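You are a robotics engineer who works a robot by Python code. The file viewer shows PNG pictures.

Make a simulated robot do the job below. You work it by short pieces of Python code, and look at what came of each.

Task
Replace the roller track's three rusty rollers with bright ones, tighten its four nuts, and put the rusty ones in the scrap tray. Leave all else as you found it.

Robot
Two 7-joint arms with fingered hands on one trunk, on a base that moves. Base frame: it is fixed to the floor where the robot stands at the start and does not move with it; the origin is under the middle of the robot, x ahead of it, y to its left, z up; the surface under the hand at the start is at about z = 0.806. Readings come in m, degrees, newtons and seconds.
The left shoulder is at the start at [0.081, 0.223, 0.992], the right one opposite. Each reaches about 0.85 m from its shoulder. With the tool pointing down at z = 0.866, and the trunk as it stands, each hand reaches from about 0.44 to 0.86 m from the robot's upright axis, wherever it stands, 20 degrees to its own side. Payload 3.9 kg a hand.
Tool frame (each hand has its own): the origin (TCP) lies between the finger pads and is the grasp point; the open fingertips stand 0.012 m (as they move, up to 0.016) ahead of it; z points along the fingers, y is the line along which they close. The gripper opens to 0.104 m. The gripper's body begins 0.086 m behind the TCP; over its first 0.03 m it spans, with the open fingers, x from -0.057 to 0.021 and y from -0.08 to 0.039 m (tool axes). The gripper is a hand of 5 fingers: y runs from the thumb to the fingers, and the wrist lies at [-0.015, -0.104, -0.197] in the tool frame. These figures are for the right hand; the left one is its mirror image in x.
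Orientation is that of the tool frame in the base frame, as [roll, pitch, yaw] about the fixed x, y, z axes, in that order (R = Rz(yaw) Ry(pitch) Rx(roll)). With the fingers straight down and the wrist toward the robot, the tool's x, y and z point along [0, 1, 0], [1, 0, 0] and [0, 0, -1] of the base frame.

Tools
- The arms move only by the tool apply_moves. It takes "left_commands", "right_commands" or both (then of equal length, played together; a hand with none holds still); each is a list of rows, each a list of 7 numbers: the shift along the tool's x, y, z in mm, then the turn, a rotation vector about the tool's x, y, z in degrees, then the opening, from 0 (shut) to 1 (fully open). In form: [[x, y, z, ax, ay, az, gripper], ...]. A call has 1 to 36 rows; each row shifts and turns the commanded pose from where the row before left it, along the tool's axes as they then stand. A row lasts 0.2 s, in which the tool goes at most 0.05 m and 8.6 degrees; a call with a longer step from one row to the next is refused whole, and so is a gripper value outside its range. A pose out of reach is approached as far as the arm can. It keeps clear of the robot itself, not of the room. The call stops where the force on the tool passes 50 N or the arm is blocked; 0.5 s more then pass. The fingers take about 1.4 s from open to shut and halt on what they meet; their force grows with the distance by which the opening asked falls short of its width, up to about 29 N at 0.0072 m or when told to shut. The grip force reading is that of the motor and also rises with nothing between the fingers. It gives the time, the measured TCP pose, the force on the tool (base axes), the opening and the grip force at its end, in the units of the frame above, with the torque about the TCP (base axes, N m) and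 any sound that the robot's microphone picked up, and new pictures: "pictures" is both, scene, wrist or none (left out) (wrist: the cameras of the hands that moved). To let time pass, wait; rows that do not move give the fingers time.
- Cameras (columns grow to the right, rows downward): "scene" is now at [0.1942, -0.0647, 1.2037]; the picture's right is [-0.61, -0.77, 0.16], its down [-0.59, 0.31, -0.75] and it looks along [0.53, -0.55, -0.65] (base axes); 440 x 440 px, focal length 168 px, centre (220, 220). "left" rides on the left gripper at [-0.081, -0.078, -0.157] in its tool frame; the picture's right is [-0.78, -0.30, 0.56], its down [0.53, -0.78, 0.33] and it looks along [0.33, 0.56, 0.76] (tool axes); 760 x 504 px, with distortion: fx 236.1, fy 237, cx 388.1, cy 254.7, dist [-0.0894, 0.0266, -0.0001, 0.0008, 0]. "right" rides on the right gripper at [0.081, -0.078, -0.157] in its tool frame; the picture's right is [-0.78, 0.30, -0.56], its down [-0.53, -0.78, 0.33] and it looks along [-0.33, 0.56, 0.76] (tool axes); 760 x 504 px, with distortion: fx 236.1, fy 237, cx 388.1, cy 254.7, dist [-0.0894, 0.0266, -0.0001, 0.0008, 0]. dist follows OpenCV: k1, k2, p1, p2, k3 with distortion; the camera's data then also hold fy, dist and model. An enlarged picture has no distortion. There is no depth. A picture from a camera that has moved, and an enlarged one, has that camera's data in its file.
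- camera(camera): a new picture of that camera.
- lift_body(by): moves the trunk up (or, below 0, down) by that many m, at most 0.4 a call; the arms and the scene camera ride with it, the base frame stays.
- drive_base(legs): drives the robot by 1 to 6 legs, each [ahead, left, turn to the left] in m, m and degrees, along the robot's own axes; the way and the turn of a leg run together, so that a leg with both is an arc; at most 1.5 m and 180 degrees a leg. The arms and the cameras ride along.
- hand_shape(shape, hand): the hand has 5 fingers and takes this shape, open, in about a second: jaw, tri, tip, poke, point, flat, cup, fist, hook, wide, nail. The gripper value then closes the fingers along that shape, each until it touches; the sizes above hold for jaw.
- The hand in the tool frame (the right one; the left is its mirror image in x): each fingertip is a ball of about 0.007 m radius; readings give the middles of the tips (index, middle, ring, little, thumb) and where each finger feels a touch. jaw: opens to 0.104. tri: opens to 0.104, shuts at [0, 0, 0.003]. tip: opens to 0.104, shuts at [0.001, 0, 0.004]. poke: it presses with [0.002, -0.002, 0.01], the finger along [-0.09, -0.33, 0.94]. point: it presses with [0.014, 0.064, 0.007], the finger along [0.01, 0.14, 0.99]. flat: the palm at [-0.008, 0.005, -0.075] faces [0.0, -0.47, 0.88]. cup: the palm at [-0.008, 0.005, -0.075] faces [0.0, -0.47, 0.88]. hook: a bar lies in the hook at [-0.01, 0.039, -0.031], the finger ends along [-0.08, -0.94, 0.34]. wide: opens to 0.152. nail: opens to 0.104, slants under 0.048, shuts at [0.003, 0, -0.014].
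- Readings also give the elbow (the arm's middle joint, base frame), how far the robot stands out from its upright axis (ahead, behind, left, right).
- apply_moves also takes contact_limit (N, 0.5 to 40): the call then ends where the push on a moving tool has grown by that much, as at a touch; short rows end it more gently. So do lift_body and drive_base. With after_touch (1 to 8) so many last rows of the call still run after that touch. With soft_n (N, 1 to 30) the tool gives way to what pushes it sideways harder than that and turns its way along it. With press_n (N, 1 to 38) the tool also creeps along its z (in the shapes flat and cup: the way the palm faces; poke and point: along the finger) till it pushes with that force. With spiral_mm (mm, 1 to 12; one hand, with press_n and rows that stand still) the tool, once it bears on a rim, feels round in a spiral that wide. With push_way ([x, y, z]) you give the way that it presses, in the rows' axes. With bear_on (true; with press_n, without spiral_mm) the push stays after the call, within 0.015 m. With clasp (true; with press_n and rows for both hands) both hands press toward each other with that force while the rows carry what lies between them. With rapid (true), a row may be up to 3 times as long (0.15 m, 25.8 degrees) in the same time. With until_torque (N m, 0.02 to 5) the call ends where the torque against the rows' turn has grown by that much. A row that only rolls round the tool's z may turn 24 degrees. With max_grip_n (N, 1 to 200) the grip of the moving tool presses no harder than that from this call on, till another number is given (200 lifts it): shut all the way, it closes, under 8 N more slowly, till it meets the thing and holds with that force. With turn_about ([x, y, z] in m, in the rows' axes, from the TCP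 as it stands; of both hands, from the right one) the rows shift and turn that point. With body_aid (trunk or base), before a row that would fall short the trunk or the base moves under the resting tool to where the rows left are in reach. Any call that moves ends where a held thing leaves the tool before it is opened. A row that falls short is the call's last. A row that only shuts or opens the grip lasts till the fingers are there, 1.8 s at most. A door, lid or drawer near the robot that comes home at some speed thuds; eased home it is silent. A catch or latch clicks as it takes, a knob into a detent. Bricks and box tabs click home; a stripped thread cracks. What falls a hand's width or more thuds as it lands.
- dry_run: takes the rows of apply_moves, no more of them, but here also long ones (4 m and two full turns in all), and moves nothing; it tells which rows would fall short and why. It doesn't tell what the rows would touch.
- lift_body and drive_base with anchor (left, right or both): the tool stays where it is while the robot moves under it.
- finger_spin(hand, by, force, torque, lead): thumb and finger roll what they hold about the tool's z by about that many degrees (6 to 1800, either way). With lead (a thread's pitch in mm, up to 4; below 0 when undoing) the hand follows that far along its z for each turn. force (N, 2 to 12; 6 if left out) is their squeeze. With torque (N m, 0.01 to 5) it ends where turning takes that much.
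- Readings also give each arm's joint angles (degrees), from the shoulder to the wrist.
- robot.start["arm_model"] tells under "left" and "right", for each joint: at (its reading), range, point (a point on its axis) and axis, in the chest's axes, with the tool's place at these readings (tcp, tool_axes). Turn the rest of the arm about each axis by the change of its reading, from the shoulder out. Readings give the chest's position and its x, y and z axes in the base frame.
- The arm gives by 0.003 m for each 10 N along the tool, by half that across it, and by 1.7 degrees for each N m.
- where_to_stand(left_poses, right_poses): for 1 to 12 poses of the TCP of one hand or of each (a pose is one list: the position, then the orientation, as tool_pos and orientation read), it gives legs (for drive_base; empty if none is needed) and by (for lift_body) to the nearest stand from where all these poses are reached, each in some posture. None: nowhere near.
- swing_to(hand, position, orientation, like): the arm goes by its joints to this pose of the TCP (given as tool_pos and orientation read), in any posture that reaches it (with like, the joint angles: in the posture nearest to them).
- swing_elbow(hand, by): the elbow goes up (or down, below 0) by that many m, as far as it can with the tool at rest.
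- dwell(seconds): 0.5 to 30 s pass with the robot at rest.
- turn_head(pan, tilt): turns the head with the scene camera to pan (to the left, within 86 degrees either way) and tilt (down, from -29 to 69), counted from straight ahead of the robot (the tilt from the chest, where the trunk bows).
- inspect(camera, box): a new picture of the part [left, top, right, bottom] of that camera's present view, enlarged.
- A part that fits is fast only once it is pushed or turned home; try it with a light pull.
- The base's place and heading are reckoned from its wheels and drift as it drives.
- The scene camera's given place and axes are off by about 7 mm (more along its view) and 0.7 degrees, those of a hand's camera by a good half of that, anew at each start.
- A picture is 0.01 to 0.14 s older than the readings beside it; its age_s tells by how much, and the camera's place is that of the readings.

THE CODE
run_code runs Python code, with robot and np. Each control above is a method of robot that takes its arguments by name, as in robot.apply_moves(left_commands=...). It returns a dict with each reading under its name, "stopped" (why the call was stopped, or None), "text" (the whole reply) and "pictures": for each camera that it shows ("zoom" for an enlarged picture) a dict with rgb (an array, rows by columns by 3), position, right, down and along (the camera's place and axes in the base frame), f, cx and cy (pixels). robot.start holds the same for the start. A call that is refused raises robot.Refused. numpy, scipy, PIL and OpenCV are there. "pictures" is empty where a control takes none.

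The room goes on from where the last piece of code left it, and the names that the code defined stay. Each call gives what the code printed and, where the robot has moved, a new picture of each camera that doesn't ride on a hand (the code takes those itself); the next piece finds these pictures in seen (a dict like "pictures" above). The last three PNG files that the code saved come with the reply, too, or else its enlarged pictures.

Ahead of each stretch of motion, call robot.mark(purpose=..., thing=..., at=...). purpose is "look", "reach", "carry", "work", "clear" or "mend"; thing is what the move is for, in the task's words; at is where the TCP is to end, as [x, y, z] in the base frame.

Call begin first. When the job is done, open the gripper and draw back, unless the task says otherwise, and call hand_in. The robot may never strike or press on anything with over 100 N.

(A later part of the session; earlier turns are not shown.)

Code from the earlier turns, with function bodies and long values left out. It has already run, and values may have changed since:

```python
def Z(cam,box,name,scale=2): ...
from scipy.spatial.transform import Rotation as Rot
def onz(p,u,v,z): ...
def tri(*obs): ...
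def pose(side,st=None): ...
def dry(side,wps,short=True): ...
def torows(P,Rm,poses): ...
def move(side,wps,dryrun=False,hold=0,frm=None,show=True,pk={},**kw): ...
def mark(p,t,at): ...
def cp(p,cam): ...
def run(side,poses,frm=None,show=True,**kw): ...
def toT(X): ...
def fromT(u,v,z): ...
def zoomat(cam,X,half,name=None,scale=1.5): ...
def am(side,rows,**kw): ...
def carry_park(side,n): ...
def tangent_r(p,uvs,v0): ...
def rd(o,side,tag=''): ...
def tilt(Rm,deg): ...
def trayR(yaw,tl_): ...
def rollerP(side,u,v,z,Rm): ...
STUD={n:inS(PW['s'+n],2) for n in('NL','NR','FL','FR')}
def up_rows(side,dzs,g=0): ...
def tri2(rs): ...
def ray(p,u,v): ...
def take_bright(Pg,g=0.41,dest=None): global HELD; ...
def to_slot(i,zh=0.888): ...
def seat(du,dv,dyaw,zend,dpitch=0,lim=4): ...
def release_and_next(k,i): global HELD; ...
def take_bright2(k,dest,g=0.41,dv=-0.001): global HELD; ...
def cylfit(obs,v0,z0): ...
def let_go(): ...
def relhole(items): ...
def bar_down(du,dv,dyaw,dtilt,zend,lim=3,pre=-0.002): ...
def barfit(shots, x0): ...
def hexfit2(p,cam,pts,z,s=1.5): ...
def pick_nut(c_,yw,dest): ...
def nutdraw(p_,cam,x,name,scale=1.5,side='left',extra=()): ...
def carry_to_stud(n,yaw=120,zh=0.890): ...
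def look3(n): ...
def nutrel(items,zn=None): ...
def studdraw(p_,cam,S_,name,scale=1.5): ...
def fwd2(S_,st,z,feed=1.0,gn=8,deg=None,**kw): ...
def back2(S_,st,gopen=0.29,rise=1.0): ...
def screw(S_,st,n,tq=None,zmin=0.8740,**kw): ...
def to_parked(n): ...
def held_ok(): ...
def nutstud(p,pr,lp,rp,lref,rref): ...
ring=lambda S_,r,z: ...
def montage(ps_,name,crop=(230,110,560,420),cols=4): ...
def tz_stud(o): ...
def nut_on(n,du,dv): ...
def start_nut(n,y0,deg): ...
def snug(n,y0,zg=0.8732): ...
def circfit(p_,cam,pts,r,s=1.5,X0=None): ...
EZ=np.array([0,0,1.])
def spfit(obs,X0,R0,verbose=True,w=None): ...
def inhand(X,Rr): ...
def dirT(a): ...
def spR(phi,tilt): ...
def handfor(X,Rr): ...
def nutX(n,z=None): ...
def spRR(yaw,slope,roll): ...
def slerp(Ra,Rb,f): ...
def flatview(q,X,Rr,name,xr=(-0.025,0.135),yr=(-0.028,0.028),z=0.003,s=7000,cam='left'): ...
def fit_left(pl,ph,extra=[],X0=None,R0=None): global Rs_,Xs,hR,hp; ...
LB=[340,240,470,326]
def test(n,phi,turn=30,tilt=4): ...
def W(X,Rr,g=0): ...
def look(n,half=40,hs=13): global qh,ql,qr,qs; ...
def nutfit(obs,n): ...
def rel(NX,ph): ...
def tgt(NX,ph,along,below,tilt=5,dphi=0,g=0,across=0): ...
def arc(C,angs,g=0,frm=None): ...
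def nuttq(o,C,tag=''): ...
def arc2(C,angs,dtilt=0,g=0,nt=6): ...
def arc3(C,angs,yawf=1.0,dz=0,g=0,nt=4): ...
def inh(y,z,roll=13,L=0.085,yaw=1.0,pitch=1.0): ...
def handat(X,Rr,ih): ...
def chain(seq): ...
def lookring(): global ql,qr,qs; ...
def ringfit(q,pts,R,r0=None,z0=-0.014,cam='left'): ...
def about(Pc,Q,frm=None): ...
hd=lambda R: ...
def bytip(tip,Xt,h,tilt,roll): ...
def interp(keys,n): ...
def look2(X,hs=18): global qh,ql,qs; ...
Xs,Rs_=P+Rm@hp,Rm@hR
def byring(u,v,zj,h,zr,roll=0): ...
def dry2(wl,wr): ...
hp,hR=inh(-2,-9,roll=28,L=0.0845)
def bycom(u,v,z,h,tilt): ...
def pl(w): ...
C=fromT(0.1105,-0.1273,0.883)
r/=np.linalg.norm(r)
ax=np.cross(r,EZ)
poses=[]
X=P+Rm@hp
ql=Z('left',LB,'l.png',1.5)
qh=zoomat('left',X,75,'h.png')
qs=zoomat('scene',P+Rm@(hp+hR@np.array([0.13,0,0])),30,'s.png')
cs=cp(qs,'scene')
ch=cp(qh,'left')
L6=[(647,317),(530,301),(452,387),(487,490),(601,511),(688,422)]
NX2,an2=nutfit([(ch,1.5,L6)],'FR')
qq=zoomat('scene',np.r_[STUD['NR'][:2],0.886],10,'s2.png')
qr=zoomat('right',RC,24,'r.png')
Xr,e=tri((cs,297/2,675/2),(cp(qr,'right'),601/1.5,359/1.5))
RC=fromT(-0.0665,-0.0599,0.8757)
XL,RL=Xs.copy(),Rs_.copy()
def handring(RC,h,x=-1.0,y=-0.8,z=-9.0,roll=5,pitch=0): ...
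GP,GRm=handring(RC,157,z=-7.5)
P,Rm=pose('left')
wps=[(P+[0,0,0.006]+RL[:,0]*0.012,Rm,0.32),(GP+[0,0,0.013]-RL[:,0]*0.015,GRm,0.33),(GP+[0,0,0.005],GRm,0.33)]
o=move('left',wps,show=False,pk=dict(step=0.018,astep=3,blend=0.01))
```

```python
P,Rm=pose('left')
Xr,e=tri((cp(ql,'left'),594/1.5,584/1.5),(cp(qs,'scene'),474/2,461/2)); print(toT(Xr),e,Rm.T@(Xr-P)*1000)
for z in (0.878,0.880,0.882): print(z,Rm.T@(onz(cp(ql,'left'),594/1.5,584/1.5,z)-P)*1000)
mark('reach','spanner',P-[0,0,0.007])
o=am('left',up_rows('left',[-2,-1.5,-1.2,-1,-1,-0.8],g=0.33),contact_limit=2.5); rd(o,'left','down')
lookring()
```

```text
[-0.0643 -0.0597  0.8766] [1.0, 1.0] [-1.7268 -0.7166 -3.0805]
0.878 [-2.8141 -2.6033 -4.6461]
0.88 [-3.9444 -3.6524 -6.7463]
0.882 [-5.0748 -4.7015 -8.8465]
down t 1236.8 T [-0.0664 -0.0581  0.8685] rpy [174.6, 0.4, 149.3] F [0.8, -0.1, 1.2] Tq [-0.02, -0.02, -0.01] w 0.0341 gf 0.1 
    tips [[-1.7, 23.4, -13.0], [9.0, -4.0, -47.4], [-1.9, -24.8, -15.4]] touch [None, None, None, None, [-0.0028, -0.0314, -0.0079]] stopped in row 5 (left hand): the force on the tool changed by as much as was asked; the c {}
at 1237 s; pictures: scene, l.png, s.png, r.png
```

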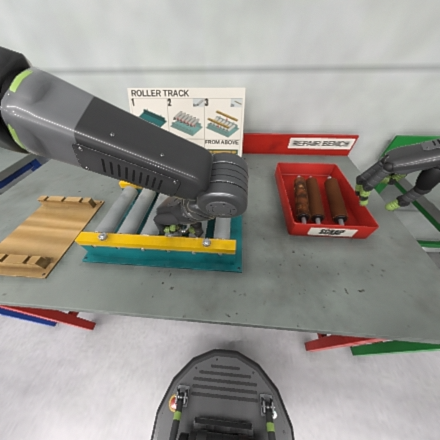

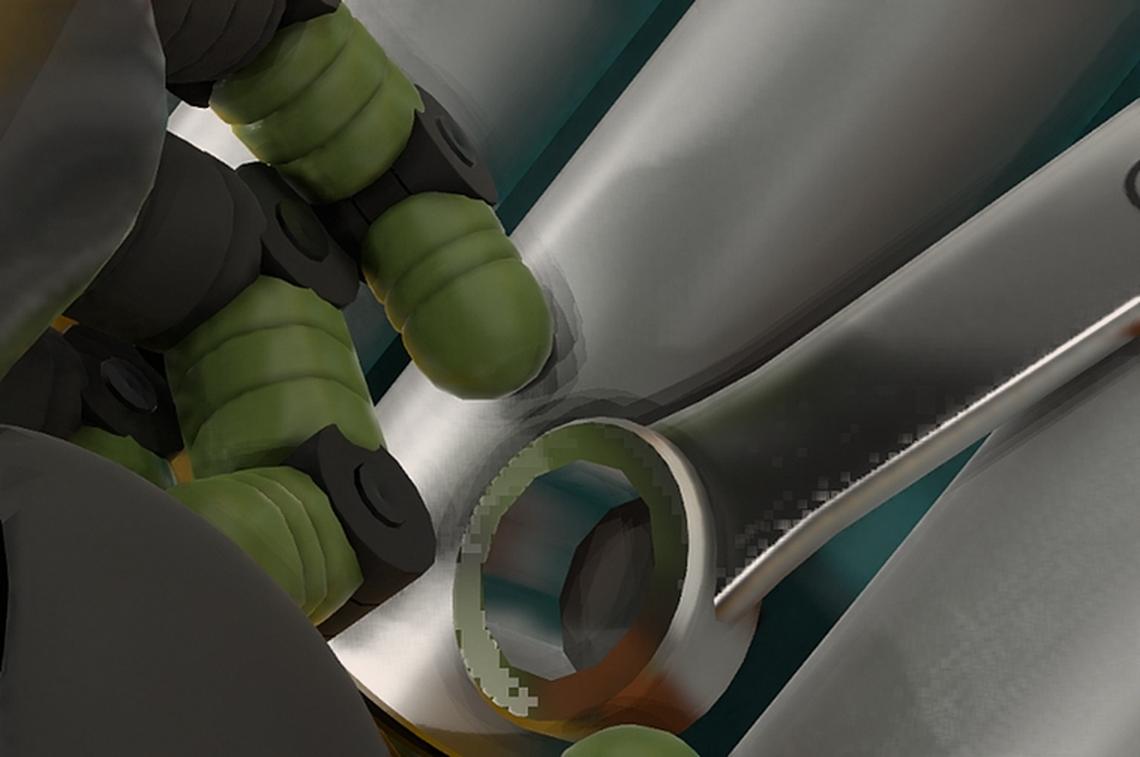

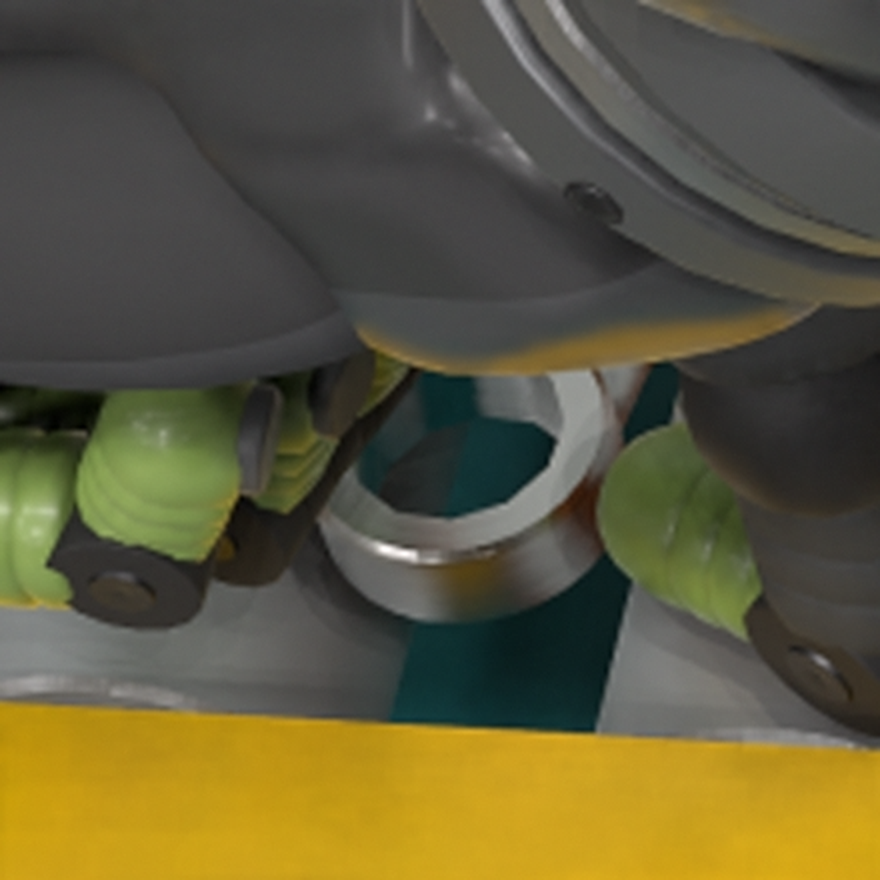

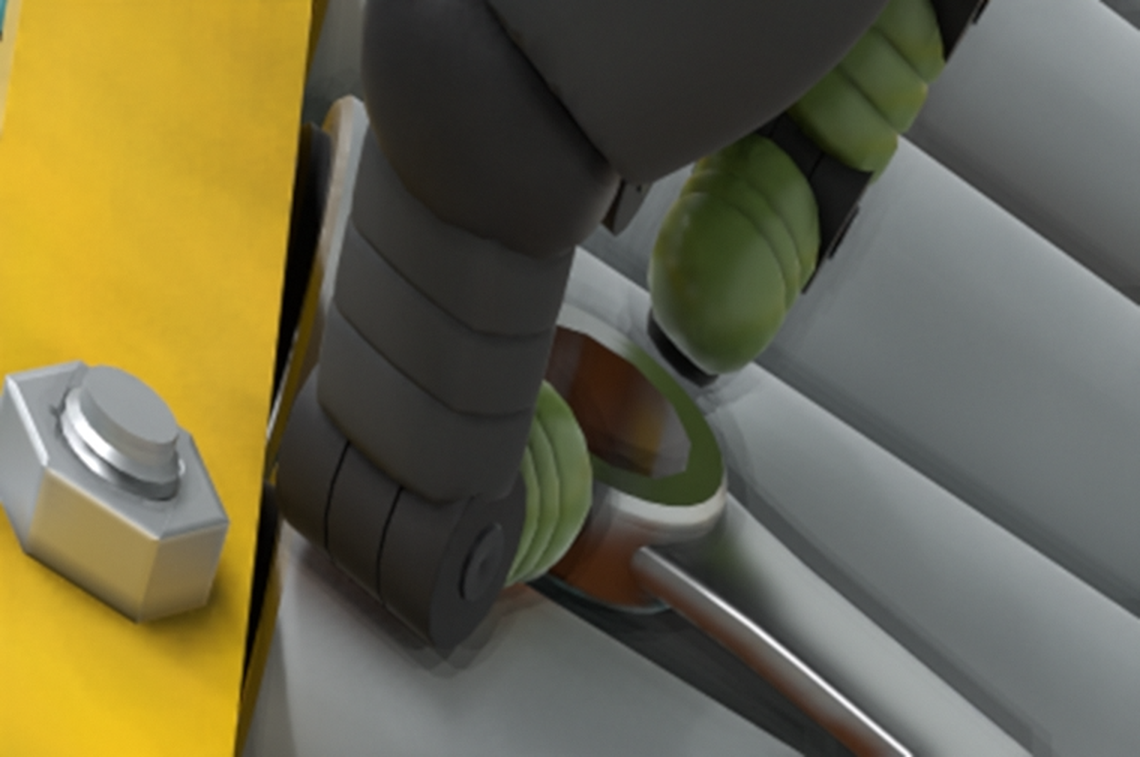

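```python
C=fromT(0.1097,-0.1262,0.882)
P,Rm=pose('left'); R_=np.linalg.norm((P-C)[:2])
poses=[]
for s,dz in [(2,0.5),(4.5,1.6),(7,2.8),(10,2.8),(13,2.2),(16,0.8),(17.5,-0.2)]:
    Q=Rot.from_euler('z',-s/1000/R_).as_matrix(); poses.append((C+Q@(P-C)+[0,0,dz/1000],Q@Rm,0.33))
mark('work','far-right nut',poses[-1][0])
o=run('left',poses,show=False,contact_limit=8); rd(o,'left'); nuttq(o,C)
lookring()
```

```text
t 1238.7 T [-0.0606 -0.0437  0.8685] rpy [175.0, 0.2, 144.3] F [-1.8, -2.2, 1.2] Tq [0.04, 0.0, 0.03] w 0.0339 gf 0.1 
    tips [[-1.7, 23.4, -13.0], [9.0, -4.0, -47.4], [-1.6, -25.8, -15.9]] touch [None, None, None, None, [0.0002, -0.0189, -0.0114]]  {}
 hand angle 154.1 yaw 152.0 torque about nut 0.57 radial F 0.3 Fz 1.2
at 1239 s; pictures: scene, l.png, s.png, r.png
```

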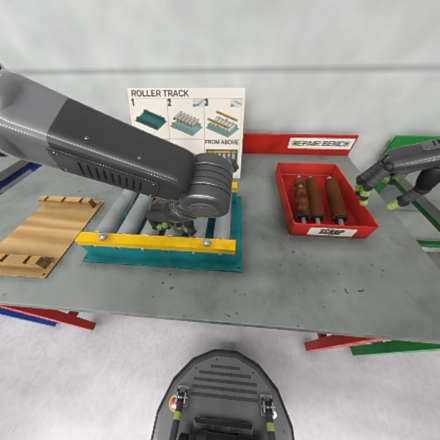

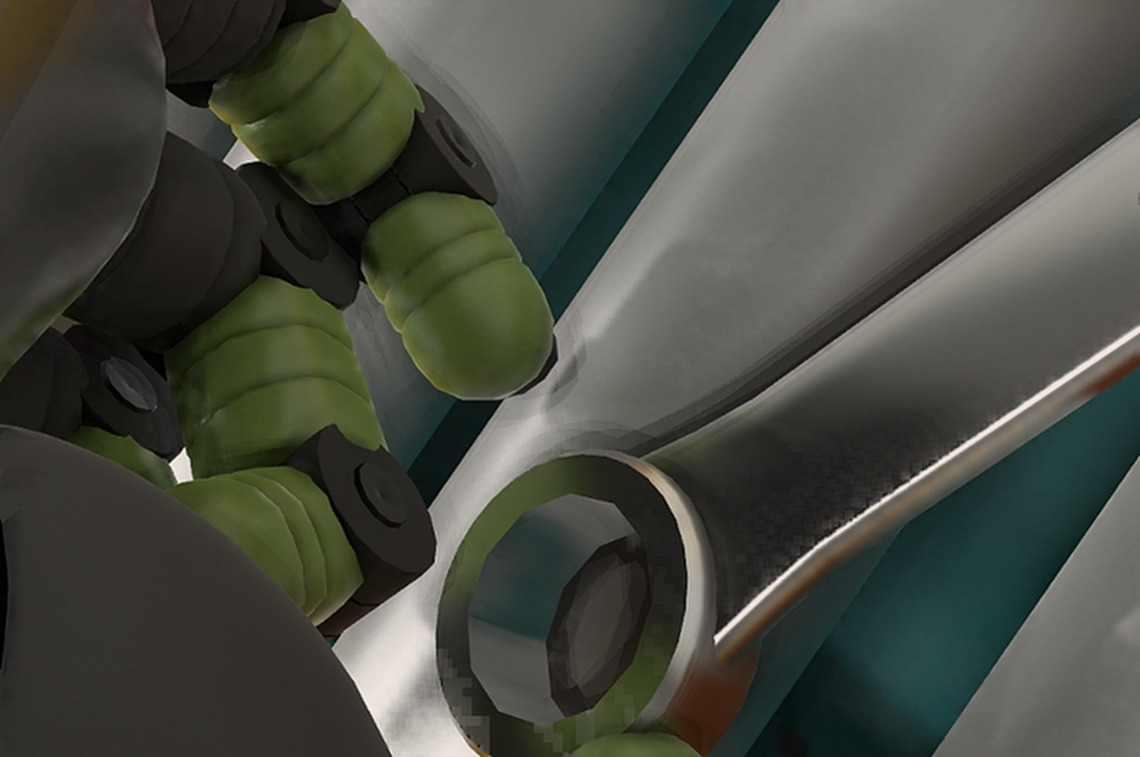

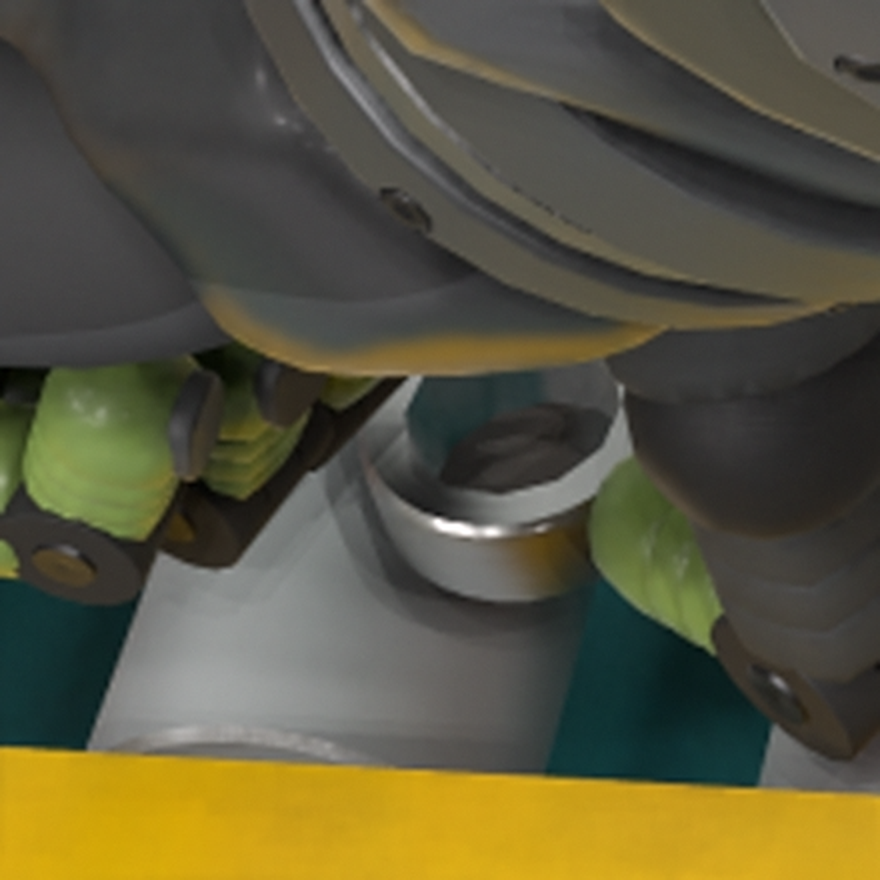

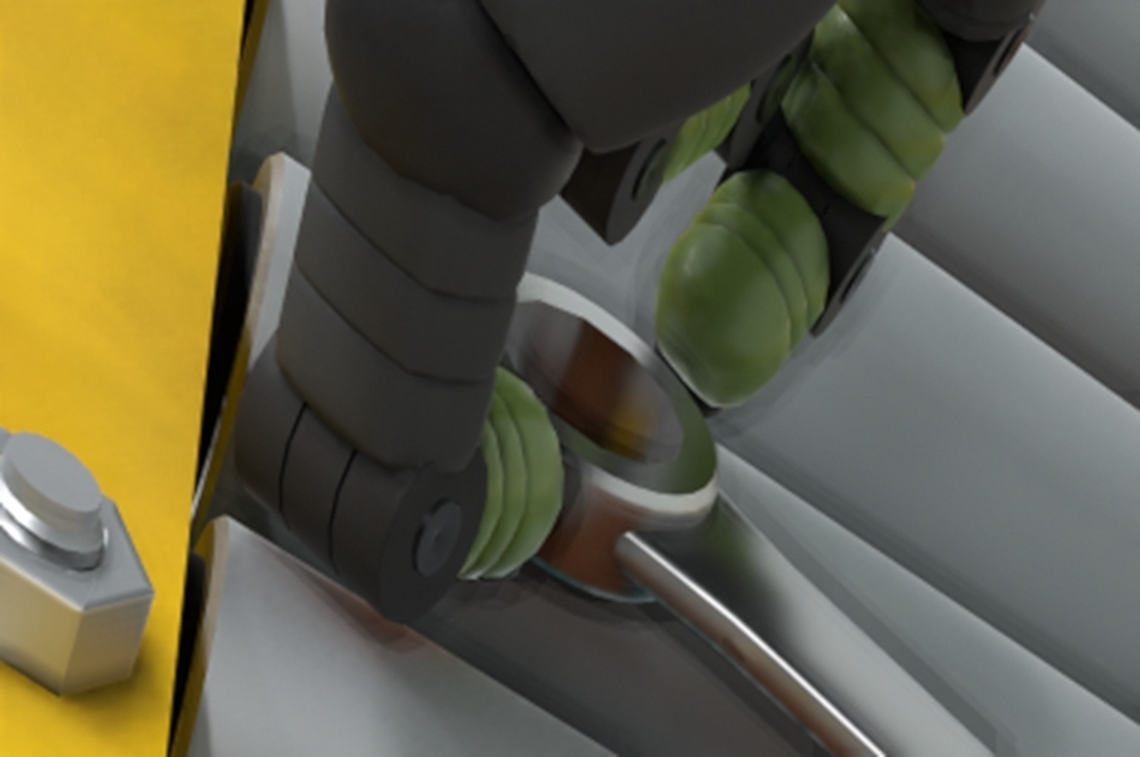

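```python
mark('reach','spanner',pose('left')[0])
o=am('left',[[0,0,0,0,0,0,0]],max_grip_n=9); rd(o,'left','shut'); nuttq(o,C)
P,Rm=pose('left'); r=P-C; r[2]=0; r/=np.linalg.norm(r); ax=np.cross(r,EZ)
poses=[about(C,Rot.from_euler('z',b,degrees=True).as_matrix()@Rot.from_rotvec(ax*np.radians(d)).as_matrix())+(0,) for b,d in ((0.9,0.3),(1.6,1.2),(1.8,2.2),(1.8,2.8))]
mark('work','far-right nut',poses[-1][0])
o=run('left',poses,show=False); rd(o,'left','lift'); nuttq(o,C)
look2(C,hs=12)
```

```text
shut t 1240.5 T [-0.0608 -0.0442  0.8687] rpy [174.9, 0.2, 144.2] F [-1.48, -2.13, 0.93] Tq [0.06, -0.06, -0.02] w 0.0169 gf 8.8 
    tips [[-3.0, 13.5, -12.2], [9.0, -4.3, -52.4], [-1.3, -21.3, -13.8]] touch [[-0.0015, 0.0086, -0.0125], None, None, None, [-0.0019, -0.0166, -0.0126]]  {}
 hand angle 154.3 yaw 151.9 torque about nut 0.47 radial F 0.1 Fz 0.93
lift t 1241.8 T [-0.0627 -0.0482  0.8782] rpy [175.1, -2.5, 145.8] F [-3.1, 1.5, 0.1] Tq [0.0, 0.0, -0.04] w 0.0172 gf 9.3 
    tips [[-3.0, 13.5, -12.2], [9.2, -3.1, -59.0], [-1.3, -21.3, -13.8]] touch [[-0.0014, 0.0079, -0.0123], None, None, None, [-0.0027, -0.016, -0.0127]]  {}
 hand angle 155.7 yaw 153.5 torque about nut 0.03 radial F 3.4 Fz 0.1
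at 1242 s; pictures: scene, l.png, h.png, s.png
```

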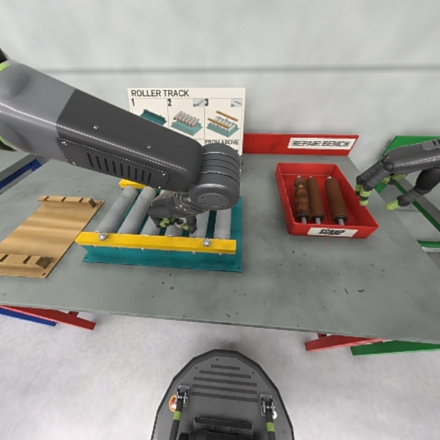

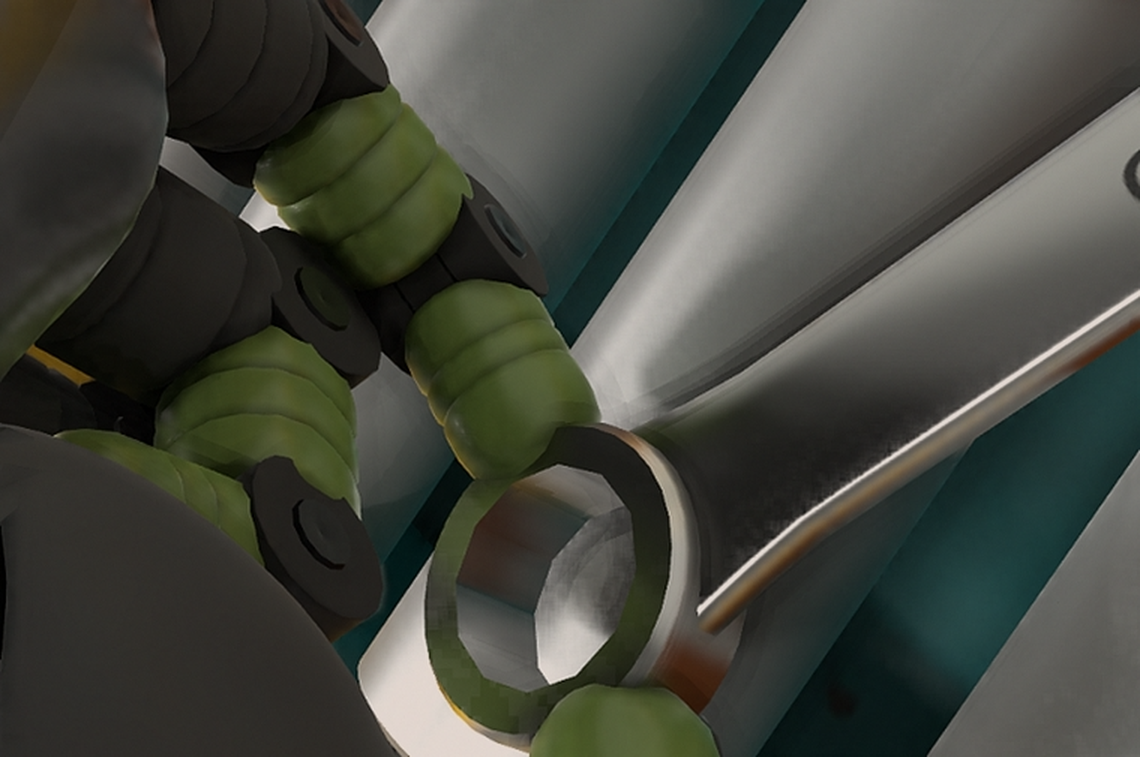

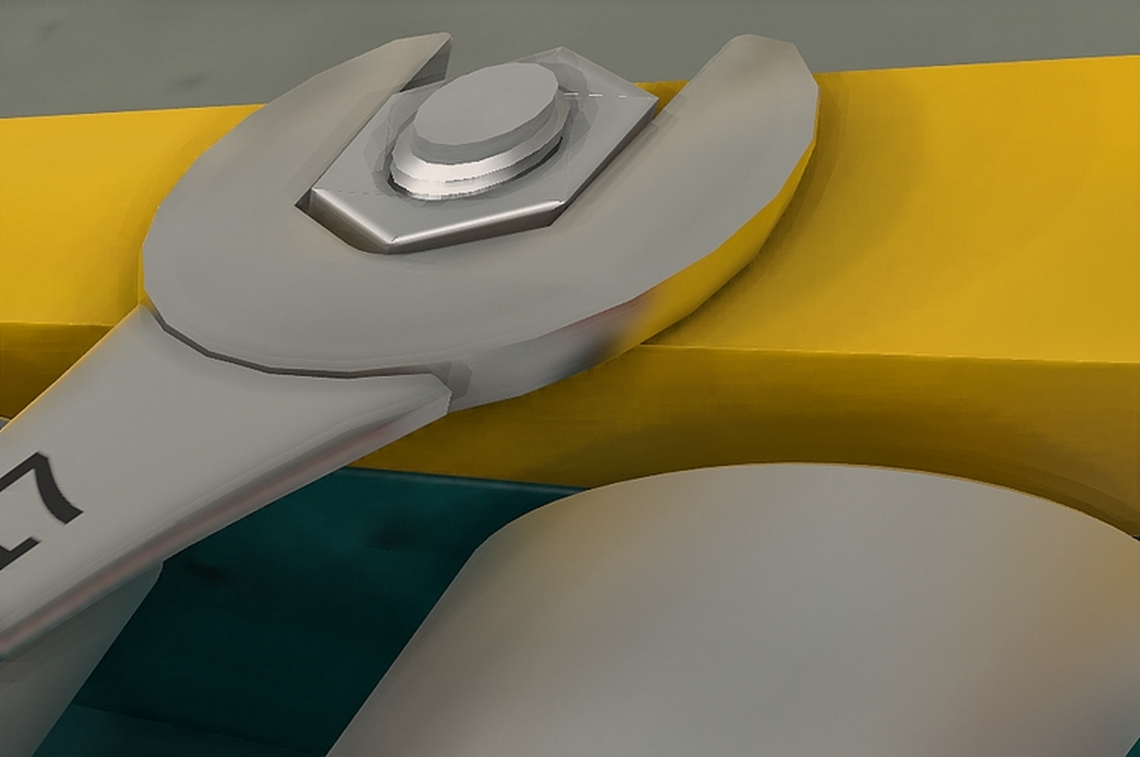

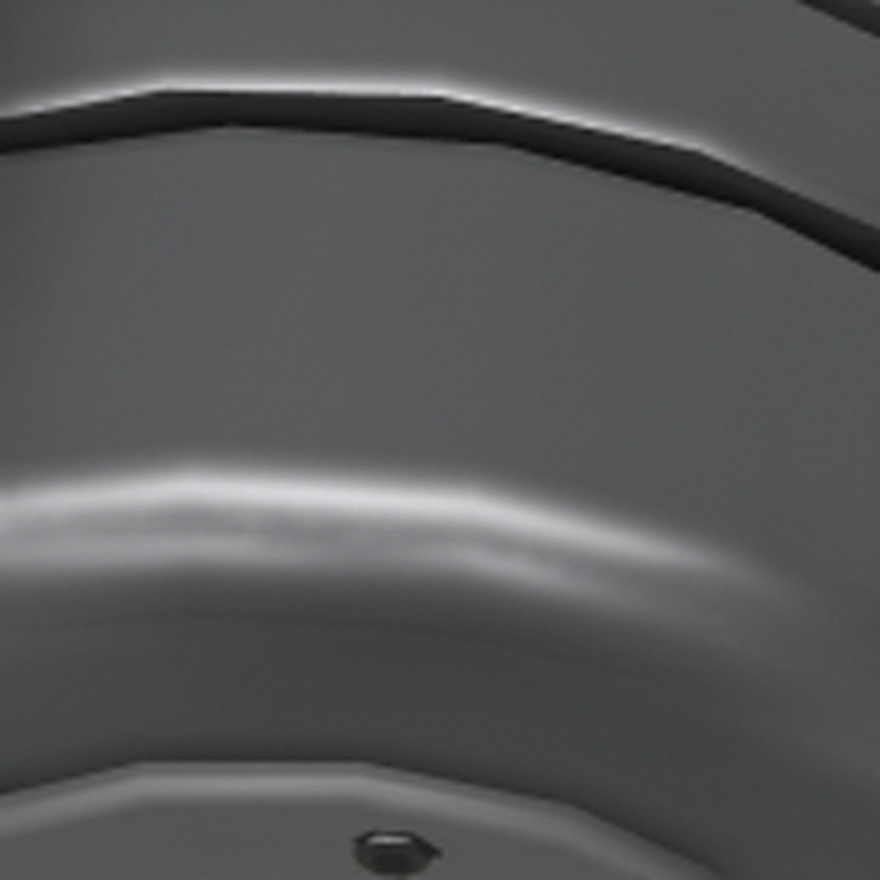

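```python
angs=[1,3,6.5,11,16,21,26,31,36,40.5,44,46.3,47.5,48]
poses=arc(C,angs); poses+= [poses[-1]]*2
print(robot.dry_run(left_commands=torows(*pose('left'),poses))['text'].split('\n')[0])
mark('work','far-right nut',poses[-1][0])
o=run('left',poses,show=False); rd(o,'left'); nuttq(o,C)
def look3(hs=12):
    global ql,qh,qs
    P,Rm=pose('left'); ql=Z('left',[320,235,450,321],'l.png',1.5); qh=Z('left',[545,75,725,194],'h.png',1.5); qs=zoomat('scene',C,hs,'s.png')
look3()
```

```text
every row is in reach
 t 1245.1 T [0.0501 0.0541 0.8778] rpy [175.0, -2.6, 97.5] F [-10.41, -0.06, -0.5] Tq [0.0, -0.05, 0.01] w 0.0162 gf 8.7 
    tips [[-2.8, 11.5, -13.0], [9.2, -3.1, -59.0], [-2.4, -21.3, -13.6]] touch [[-0.0029, 0.0084, -0.0137], None, None, None, [-0.0016, -0.0168, -0.0132]]  {}
 hand angle 108.3 yaw 105.2 torque about nut 1.96 radial F 1.8 Fz -0.5
at 1245 s; pictures: scene, l.png, h.png, s.png
```

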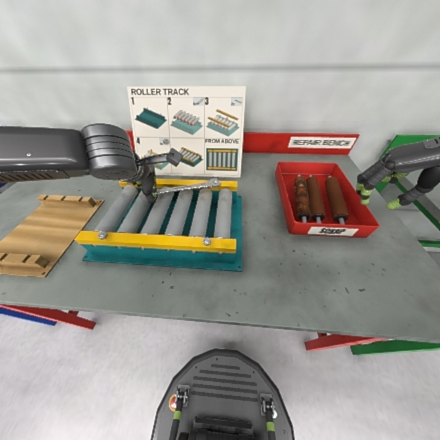

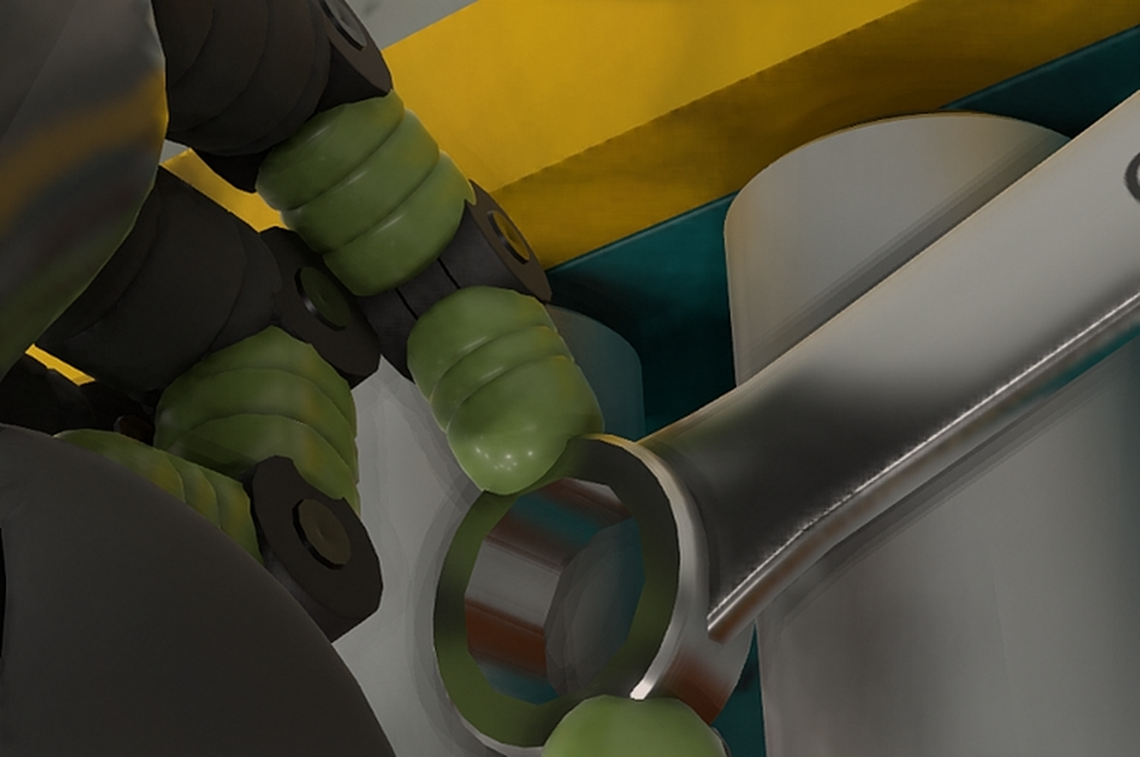

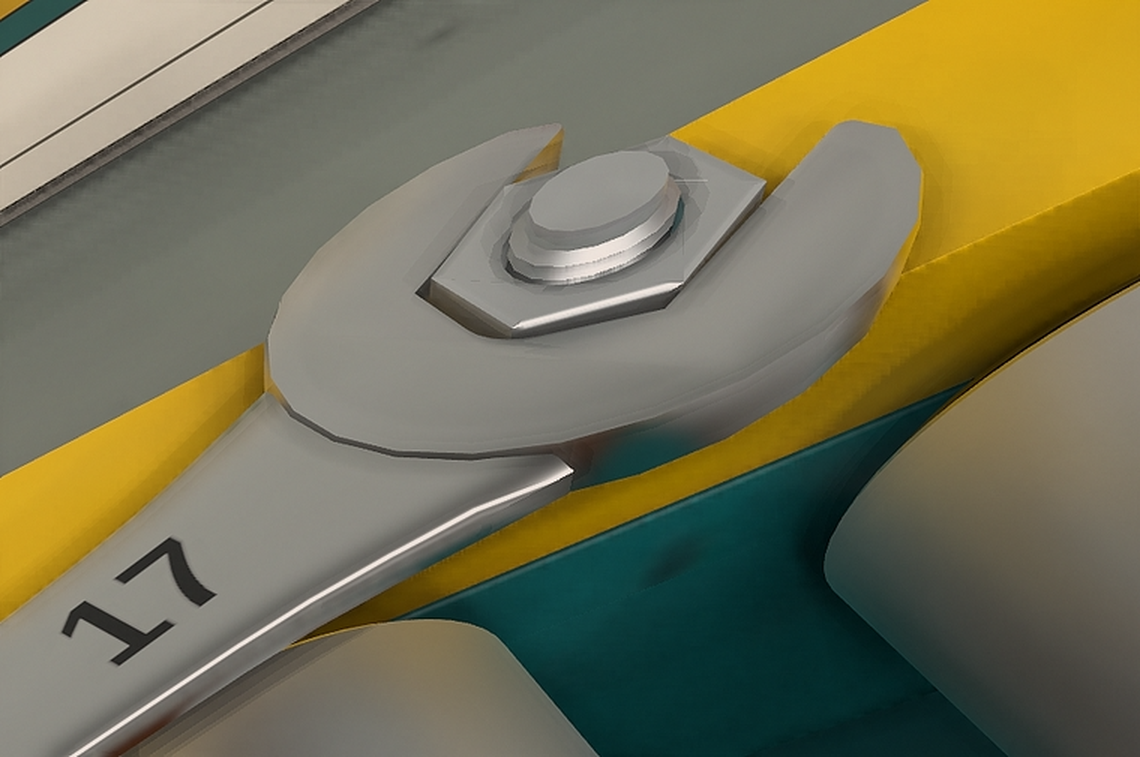

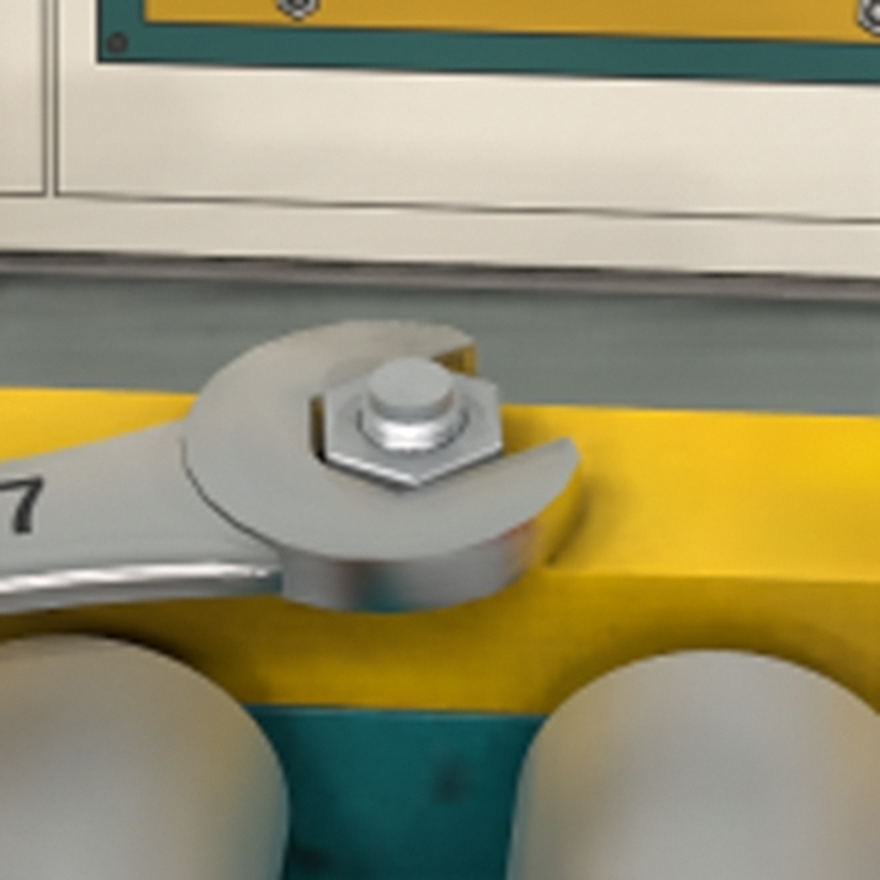

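```python
poses=arc(C,[1,3,5.5,7.2,8]); poses+= [poses[-1]]*2
mark('work','far-right nut',poses[-1][0])
o=run('left',poses,show=False); rd(o,'left'); nuttq(o,C)
look3()
```

```text
t 1246.6 T [0.0748 0.062  0.8783] rpy [175.1, -2.7, 90.1] F [-11.8, -0.8, -0.48] Tq [0.04, -0.09, 0.0] w 0.0167 gf 8.7 
    tips [[-2.8, 11.5, -13.0], [9.2, -3.1, -59.0], [-2.1, -22.1, -12.9]] touch [[-0.0037, 0.0078, -0.0132], None, None, None, [-0.0021, -0.0166, -0.0134]]  {}
 hand angle 100.5 yaw 97.8 torque about nut 2.26 radial F -0.2 Fz -0.48
at 1247 s; pictures: scene, l.png, h.png, s.png
```

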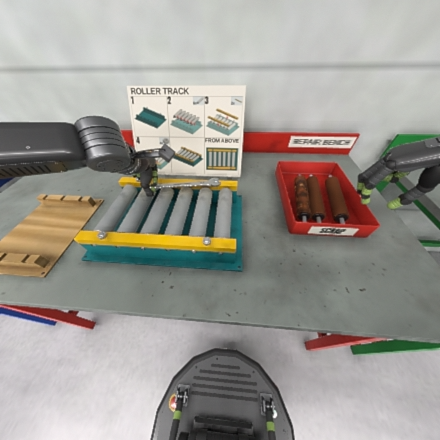

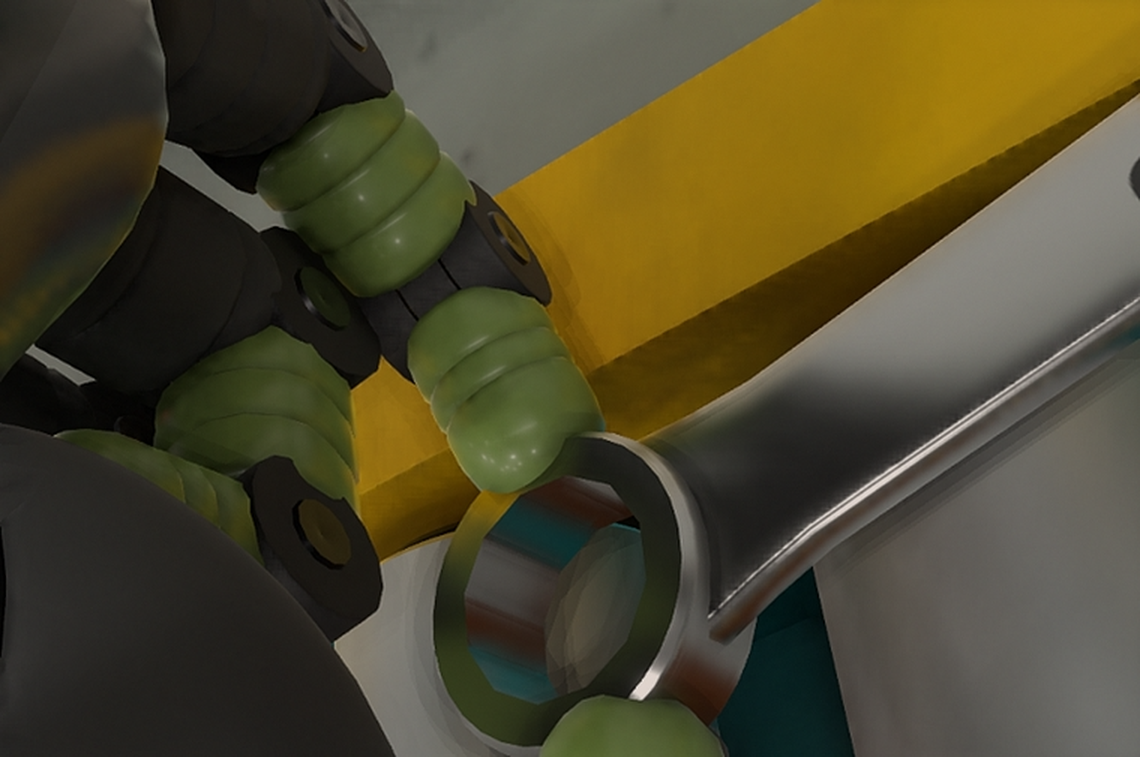

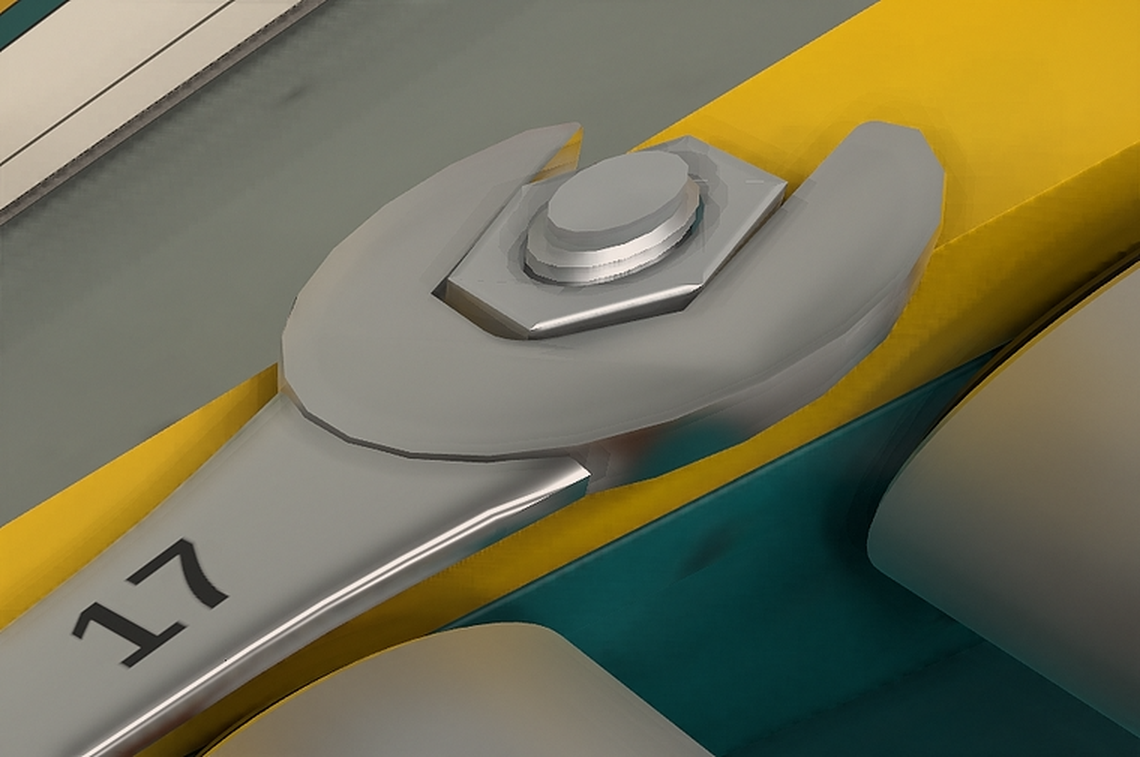

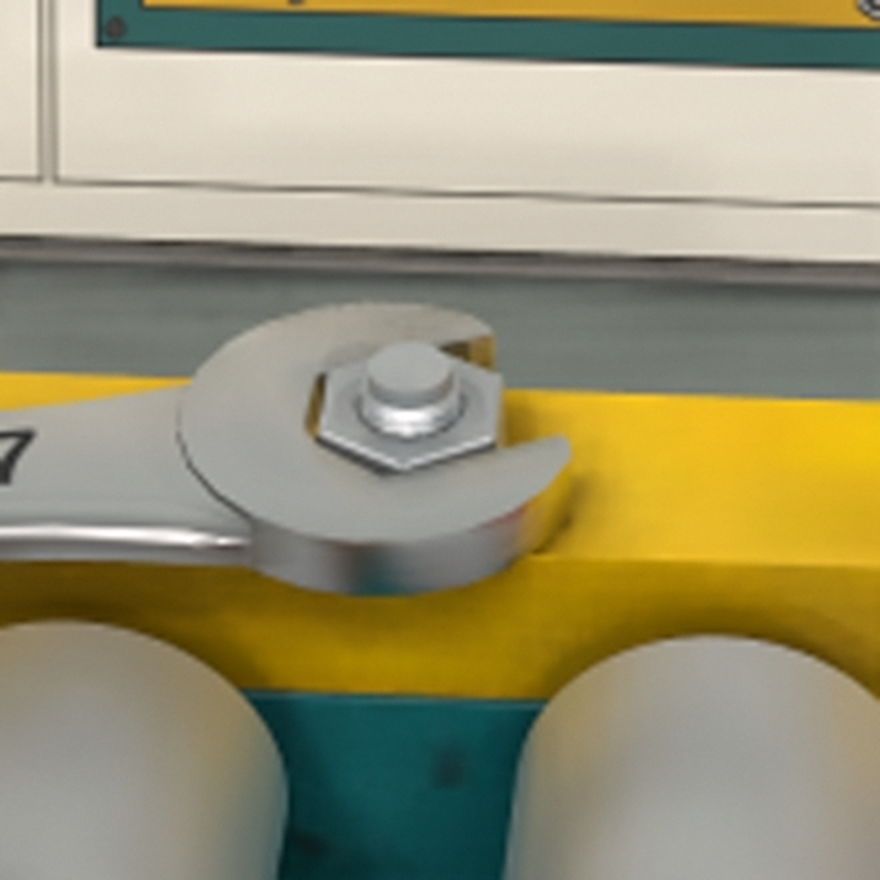

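```python
poses=arc(C,[-1.0,-2.4,-3.5,-4.0]); poses+=[poses[-1]]*2
mark('clear','spanner',poses[-1][0])
o=run('left',poses,show=False); rd(o,'left'); nuttq(o,C)
look3()
```

```text
t 1248.7 T [0.0644 0.0574 0.8795] rpy [175.0, -3.0, 94.0] F [0.0, -0.32, -0.76] Tq [0.03, 0.0, 0.02] w 0.0171 gf 9.4 
    tips [[-2.3, 13.3, -13.1], [9.2, -3.1, -59.0], [-1.7, -21.5, -13.9]] touch [[-0.0018, 0.0089, -0.012], None, None, None, [-0.0018, -0.0159, -0.0128]]  {}
 hand angle 103.9 yaw 101.7 torque about nut 0.03 radial F -0.3 Fz -0.76
at 1249 s; pictures: scene, l.png, h.png, s.png
```

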